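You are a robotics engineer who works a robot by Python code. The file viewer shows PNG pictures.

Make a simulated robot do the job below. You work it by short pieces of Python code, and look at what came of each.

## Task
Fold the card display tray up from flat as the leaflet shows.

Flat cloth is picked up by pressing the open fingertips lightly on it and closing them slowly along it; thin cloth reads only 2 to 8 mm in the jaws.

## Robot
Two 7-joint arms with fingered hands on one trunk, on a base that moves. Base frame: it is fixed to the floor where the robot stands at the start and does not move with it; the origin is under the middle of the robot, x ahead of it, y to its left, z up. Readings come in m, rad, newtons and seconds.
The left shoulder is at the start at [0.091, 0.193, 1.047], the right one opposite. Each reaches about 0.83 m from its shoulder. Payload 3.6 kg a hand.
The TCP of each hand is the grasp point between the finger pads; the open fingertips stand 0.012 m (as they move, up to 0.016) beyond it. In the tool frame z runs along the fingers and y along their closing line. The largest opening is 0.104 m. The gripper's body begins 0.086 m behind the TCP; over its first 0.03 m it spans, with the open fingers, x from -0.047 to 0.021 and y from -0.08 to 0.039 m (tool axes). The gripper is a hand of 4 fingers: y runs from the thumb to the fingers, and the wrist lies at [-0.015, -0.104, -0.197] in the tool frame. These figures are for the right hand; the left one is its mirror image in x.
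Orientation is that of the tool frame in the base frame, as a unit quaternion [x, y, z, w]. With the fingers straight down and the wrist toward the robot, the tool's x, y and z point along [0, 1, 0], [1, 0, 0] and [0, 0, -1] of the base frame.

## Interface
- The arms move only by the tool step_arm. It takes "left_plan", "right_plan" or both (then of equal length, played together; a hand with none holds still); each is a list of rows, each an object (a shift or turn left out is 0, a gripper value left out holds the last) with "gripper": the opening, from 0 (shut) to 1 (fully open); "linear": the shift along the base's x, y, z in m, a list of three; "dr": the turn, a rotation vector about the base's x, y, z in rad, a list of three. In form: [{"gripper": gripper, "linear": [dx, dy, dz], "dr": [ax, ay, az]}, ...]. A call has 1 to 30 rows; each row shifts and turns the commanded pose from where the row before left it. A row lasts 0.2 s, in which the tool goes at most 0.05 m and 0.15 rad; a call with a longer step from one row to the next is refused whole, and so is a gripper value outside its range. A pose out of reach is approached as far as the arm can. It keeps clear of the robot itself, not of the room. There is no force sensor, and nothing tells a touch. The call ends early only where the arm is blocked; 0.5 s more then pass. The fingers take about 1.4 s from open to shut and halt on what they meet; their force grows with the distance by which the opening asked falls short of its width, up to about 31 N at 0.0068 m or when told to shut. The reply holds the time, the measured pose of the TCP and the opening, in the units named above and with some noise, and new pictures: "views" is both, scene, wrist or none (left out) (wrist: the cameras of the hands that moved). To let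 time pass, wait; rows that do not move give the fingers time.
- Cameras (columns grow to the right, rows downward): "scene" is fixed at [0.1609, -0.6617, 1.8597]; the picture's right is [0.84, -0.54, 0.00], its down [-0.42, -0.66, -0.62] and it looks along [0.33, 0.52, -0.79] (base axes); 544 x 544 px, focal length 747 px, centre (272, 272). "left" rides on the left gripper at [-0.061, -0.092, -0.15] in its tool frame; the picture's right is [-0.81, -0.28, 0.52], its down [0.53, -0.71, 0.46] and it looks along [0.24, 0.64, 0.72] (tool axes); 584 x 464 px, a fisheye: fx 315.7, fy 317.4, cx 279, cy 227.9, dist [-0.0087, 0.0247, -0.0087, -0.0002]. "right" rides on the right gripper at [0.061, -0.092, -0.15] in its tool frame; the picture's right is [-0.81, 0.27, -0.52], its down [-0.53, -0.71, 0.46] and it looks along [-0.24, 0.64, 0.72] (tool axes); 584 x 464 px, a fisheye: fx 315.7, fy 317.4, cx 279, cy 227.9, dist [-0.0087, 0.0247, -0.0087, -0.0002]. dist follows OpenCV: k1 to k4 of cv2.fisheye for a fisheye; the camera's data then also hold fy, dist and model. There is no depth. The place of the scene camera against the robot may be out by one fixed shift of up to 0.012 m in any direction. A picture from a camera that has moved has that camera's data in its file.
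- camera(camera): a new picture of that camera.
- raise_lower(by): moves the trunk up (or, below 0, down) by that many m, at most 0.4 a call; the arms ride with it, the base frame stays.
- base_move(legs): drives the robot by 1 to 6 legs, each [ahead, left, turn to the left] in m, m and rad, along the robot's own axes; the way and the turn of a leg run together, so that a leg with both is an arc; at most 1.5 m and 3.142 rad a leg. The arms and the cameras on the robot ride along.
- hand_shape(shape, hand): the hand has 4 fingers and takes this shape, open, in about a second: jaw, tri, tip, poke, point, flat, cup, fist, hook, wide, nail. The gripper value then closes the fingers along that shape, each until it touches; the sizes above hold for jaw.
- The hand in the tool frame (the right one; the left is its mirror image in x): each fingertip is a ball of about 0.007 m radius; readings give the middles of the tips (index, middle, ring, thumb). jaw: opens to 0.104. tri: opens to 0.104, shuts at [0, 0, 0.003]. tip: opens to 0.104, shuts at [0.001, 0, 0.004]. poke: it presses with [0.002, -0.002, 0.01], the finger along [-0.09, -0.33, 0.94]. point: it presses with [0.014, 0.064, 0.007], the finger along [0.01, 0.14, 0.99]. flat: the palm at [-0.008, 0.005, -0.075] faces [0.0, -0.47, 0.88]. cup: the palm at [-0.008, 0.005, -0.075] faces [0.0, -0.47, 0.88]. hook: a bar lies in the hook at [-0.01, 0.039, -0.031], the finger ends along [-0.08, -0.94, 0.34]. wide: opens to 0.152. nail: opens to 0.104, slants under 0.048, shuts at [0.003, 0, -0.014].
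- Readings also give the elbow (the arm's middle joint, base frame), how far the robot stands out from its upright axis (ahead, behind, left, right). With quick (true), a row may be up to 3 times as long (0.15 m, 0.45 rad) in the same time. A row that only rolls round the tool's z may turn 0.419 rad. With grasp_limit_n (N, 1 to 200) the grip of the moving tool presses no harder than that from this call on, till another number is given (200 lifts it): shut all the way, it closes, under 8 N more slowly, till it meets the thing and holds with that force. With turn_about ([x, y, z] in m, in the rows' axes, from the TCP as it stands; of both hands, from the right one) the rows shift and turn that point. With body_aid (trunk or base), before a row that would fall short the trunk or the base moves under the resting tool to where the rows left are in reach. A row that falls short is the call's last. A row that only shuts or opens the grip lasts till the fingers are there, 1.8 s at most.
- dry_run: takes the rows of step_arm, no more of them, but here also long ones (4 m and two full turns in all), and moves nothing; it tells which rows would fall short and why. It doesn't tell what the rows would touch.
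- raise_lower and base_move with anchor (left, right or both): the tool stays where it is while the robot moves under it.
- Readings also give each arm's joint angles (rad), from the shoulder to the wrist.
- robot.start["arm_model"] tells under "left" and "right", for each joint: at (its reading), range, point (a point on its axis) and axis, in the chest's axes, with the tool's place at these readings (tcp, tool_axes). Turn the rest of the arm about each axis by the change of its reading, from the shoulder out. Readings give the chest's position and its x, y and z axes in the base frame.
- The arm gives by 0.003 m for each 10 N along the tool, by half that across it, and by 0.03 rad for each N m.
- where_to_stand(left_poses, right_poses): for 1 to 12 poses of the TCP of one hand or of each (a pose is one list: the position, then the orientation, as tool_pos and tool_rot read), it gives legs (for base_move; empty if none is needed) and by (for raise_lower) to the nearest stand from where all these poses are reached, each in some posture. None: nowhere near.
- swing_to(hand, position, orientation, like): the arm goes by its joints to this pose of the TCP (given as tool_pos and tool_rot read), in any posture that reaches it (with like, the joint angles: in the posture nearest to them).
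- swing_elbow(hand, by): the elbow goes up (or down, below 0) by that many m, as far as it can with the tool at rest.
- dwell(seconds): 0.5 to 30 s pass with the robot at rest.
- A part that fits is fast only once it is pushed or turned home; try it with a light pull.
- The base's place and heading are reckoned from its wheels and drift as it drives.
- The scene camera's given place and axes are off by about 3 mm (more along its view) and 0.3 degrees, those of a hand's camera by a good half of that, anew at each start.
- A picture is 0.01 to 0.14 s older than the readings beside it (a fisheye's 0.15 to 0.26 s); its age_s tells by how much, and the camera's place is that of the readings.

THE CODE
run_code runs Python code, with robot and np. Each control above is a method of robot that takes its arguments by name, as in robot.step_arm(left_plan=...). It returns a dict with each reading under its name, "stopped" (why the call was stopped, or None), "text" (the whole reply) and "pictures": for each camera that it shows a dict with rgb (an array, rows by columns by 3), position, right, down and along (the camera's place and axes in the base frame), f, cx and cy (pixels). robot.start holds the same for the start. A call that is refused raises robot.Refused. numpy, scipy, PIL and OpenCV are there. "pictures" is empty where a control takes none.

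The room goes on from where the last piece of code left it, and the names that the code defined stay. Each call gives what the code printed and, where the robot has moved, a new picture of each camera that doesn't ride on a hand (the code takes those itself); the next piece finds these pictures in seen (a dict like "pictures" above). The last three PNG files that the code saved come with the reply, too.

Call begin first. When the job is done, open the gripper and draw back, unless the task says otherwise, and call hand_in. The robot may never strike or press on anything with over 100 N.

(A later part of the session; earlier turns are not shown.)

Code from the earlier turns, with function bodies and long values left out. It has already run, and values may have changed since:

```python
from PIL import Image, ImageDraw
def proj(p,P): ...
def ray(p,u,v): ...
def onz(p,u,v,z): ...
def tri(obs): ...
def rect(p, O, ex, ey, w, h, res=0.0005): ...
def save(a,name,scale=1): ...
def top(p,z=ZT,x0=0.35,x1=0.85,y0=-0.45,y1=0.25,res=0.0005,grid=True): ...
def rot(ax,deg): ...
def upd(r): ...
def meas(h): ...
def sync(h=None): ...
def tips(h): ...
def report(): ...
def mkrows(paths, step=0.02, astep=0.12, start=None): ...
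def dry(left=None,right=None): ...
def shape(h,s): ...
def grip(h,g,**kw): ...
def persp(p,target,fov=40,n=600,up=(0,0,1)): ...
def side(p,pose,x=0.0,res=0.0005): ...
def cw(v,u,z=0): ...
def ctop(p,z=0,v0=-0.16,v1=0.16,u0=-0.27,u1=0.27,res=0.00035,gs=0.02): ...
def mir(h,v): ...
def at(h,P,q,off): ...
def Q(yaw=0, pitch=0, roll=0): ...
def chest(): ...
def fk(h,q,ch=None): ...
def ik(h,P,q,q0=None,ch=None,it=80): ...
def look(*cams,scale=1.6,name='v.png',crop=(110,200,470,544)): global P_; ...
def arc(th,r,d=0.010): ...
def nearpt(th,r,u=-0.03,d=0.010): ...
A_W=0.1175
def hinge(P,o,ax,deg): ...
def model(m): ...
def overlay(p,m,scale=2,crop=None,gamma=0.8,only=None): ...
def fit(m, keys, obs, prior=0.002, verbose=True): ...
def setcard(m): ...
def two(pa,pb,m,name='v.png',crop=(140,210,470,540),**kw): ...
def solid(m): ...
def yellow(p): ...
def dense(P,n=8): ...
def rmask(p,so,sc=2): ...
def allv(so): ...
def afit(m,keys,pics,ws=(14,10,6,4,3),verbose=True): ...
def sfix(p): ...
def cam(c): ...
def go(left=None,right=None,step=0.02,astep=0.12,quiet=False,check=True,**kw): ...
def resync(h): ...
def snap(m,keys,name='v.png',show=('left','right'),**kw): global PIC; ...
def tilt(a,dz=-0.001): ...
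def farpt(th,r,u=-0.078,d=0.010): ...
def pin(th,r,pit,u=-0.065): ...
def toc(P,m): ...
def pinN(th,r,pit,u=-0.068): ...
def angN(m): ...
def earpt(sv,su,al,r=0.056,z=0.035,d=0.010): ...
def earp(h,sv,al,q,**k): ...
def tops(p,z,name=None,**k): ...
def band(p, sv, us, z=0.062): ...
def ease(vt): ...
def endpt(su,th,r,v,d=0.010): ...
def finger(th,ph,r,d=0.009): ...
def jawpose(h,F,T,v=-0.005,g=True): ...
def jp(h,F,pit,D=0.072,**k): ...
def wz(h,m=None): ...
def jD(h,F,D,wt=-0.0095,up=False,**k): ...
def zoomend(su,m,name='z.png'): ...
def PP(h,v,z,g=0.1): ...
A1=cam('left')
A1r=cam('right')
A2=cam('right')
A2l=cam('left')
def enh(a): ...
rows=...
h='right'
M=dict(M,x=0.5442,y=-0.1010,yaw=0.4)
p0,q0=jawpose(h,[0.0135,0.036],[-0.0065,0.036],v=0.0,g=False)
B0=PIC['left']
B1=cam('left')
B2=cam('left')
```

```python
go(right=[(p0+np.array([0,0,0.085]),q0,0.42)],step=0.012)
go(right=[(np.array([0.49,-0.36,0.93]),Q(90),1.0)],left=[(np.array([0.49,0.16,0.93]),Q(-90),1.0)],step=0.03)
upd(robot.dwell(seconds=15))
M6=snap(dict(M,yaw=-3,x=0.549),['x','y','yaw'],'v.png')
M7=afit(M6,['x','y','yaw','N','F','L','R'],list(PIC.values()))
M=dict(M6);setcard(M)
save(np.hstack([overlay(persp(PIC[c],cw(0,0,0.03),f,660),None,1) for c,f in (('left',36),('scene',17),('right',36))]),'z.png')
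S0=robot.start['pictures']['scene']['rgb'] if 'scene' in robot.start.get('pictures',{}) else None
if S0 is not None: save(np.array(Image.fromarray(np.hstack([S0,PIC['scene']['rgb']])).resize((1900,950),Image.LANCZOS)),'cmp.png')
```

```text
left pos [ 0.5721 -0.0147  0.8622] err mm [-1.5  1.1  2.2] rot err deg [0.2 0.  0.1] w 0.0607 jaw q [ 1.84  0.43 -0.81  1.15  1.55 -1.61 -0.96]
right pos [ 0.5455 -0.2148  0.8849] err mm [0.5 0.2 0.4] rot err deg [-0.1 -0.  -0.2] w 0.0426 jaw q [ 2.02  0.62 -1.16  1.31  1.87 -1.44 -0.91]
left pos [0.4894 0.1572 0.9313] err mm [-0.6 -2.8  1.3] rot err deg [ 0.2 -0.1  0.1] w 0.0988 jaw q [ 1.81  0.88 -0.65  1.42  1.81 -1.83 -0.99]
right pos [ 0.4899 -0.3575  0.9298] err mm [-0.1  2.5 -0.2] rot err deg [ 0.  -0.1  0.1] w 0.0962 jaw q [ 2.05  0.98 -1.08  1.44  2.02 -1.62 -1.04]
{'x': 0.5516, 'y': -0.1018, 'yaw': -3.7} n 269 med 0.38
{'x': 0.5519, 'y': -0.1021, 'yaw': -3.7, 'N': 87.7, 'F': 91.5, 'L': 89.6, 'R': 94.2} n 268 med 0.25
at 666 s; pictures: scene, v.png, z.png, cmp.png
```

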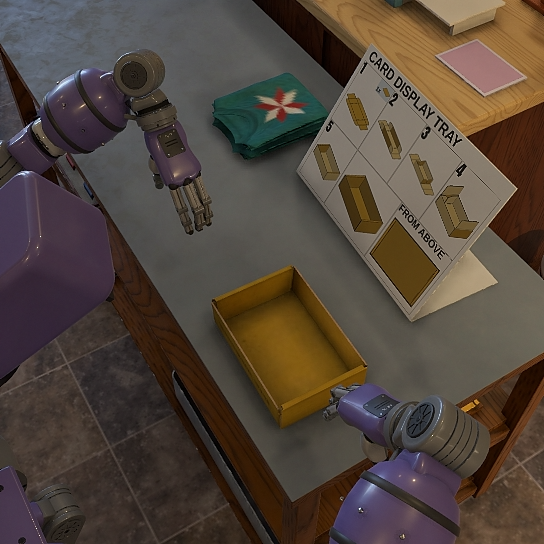

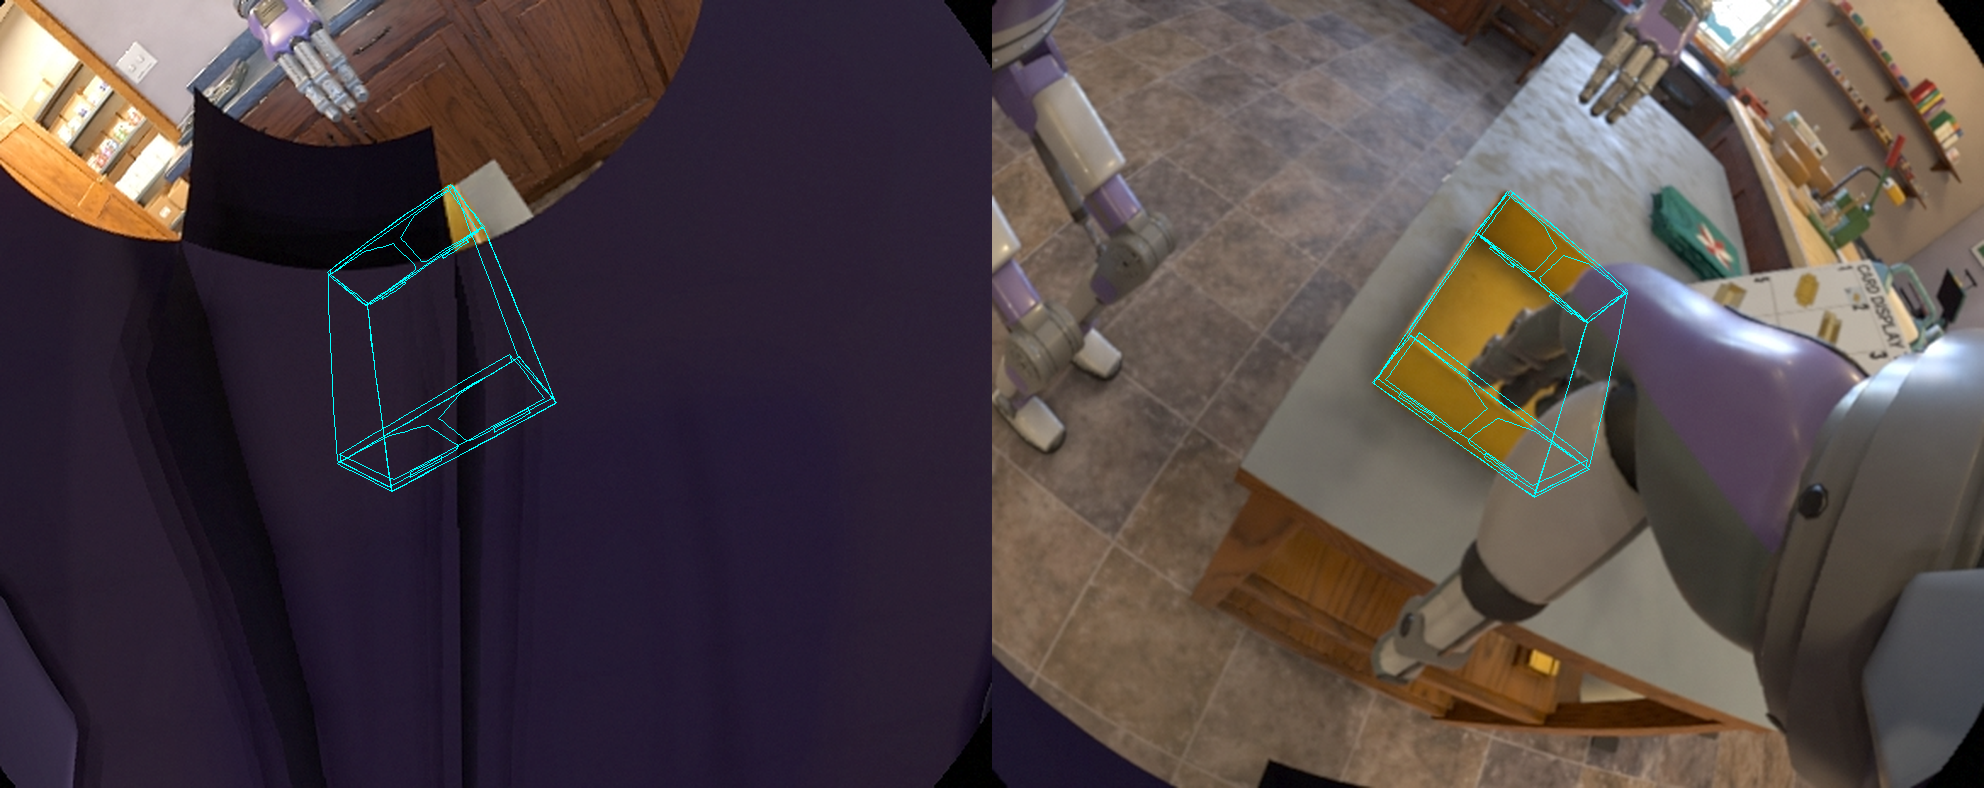

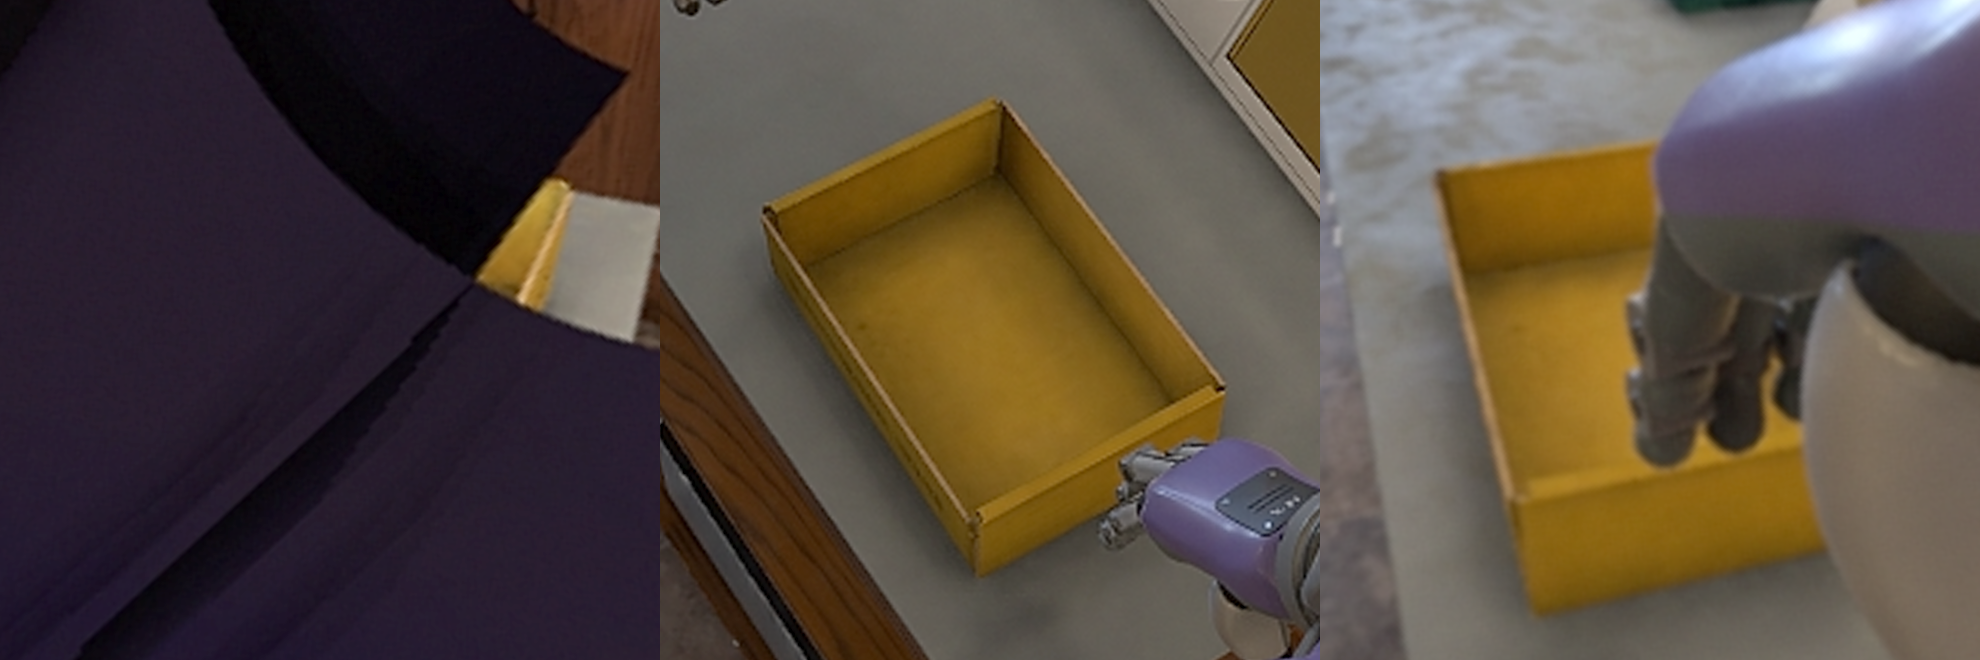

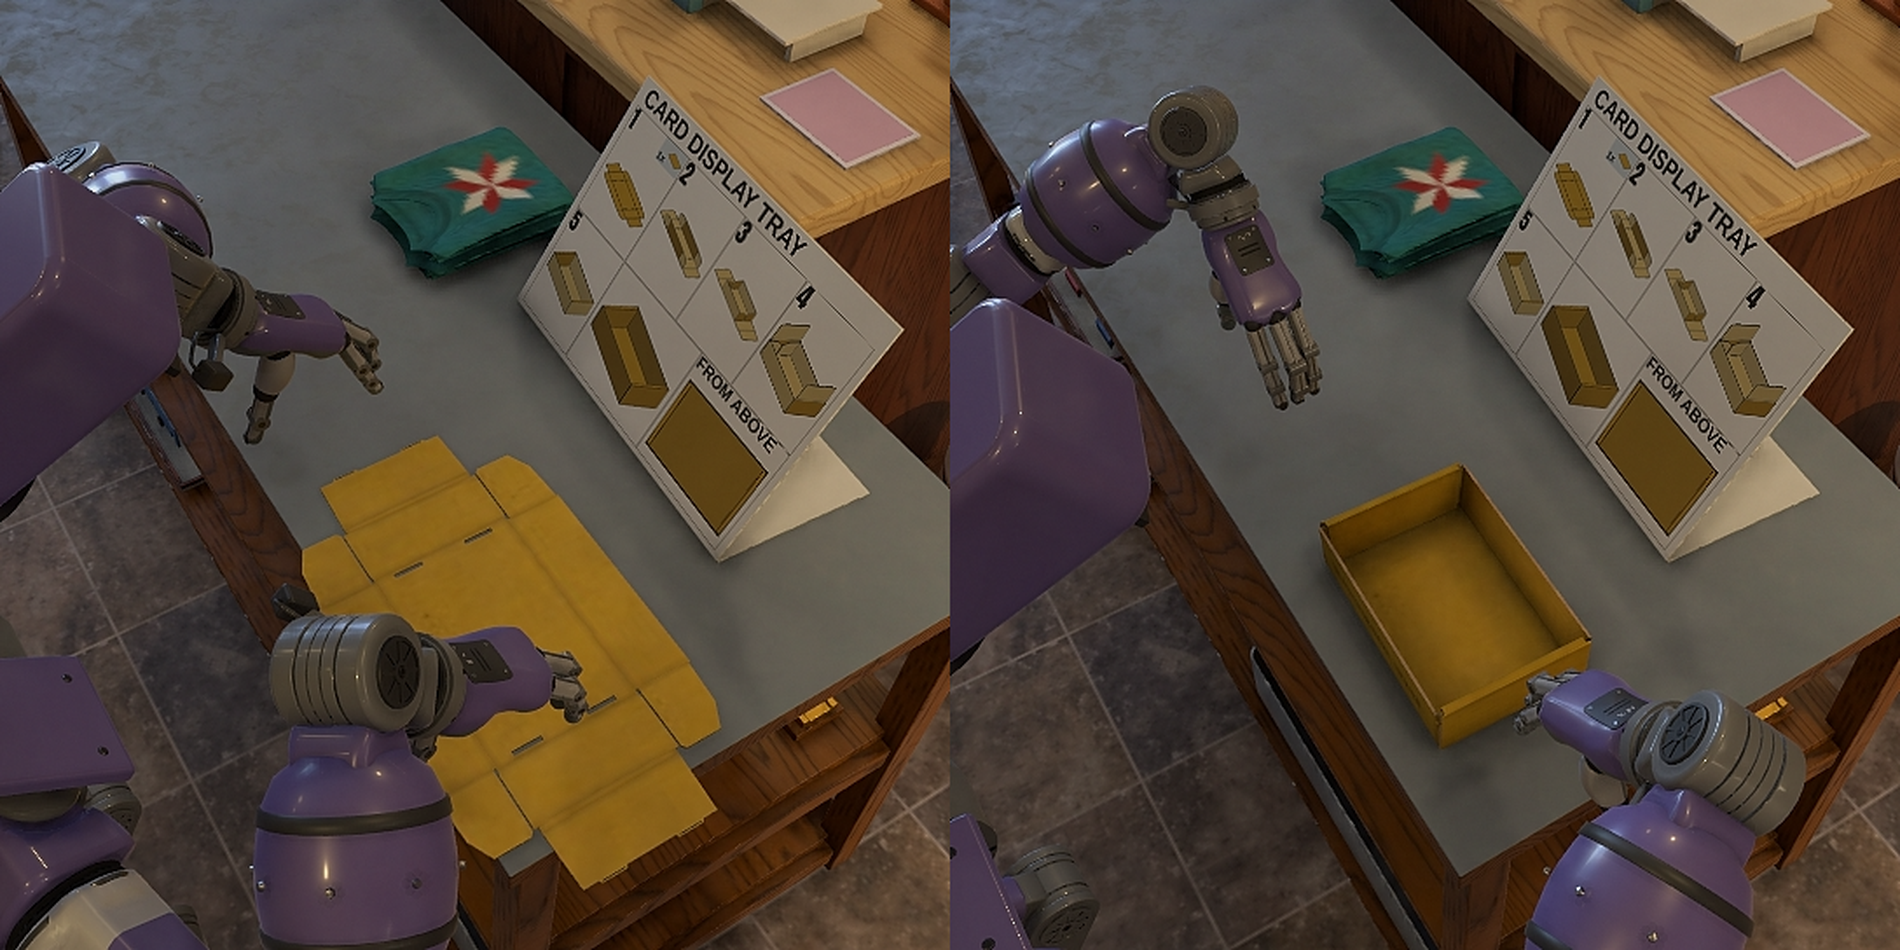

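```python
qL=rot('y',-25)*Q(-55);qR=rot('y',-25)*Q(60)
go(left=[(np.array([0.47,0.15,0.94]),rot('y',-15)*Q(-80),1.0),(np.array([0.45,0.17,0.96]),qL,1.0)],right=[(np.array([0.47,-0.36,0.94]),rot('y',-15)*Q(85),1.0),(np.array([0.45,-0.39,0.96]),qR,1.0)],step=0.02)
upd(robot.dwell(seconds=3))
PIC={c:cam(c) for c in('left','right','scene')}
save(np.hstack([overlay(persp(PIC[c],cw(0,0,0.03),f,660),None,1) for c,f in (('left',40),('scene',17),('right',40))]),'z.png')
```

```text
left pos [0.4484 0.1718 0.962 ] err mm [-1.6  1.8  2. ] rot err deg [ 0.1  0.2 -0. ] w 0.0988 jaw q [ 1.24  1.58 -0.35  2.14  1.84 -0.86 -0.61]
right pos [ 0.4506 -0.3882  0.9588] err mm [ 0.6  1.8 -1.2] rot err deg [-0.   0.  -0.2] w 0.0962 jaw q [ 1.85  1.59 -0.98  2.15  1.81 -0.84 -0.55]
at 673 s; pictures: scene, z.png
```

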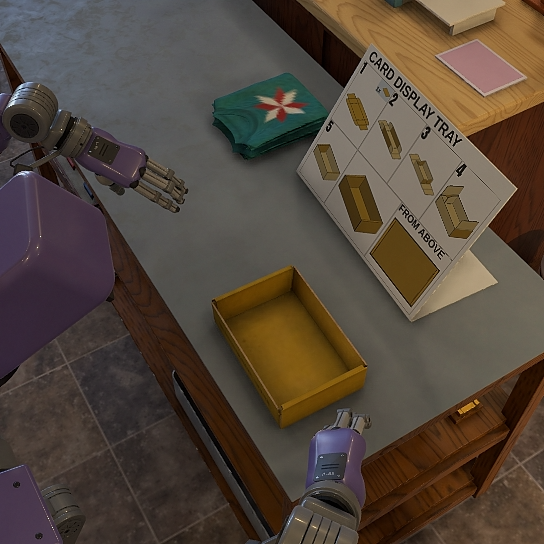

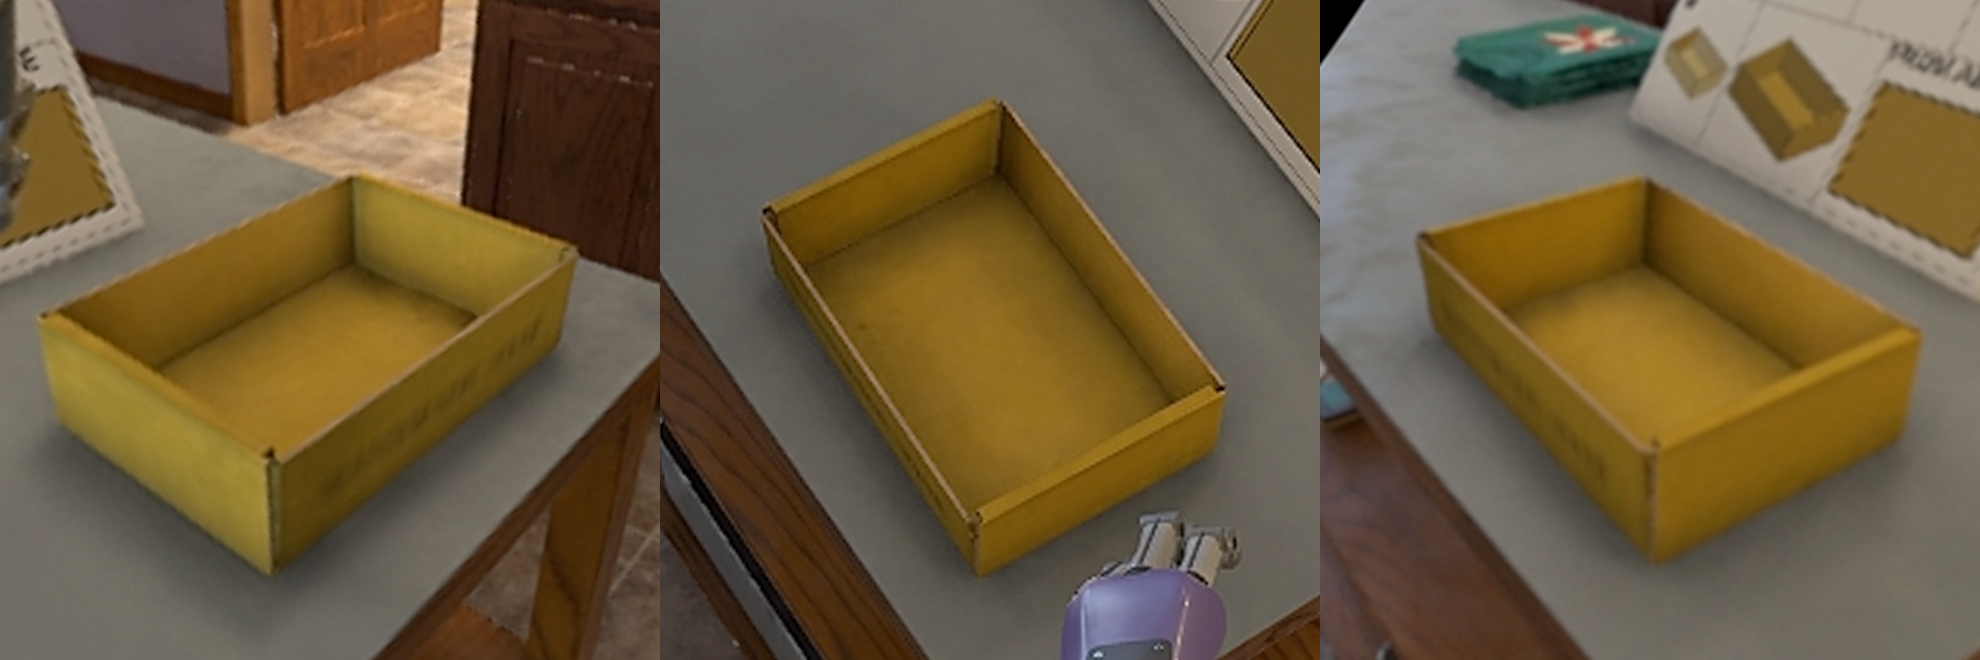

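Request:
hand_in()

```text
Handed in.
```

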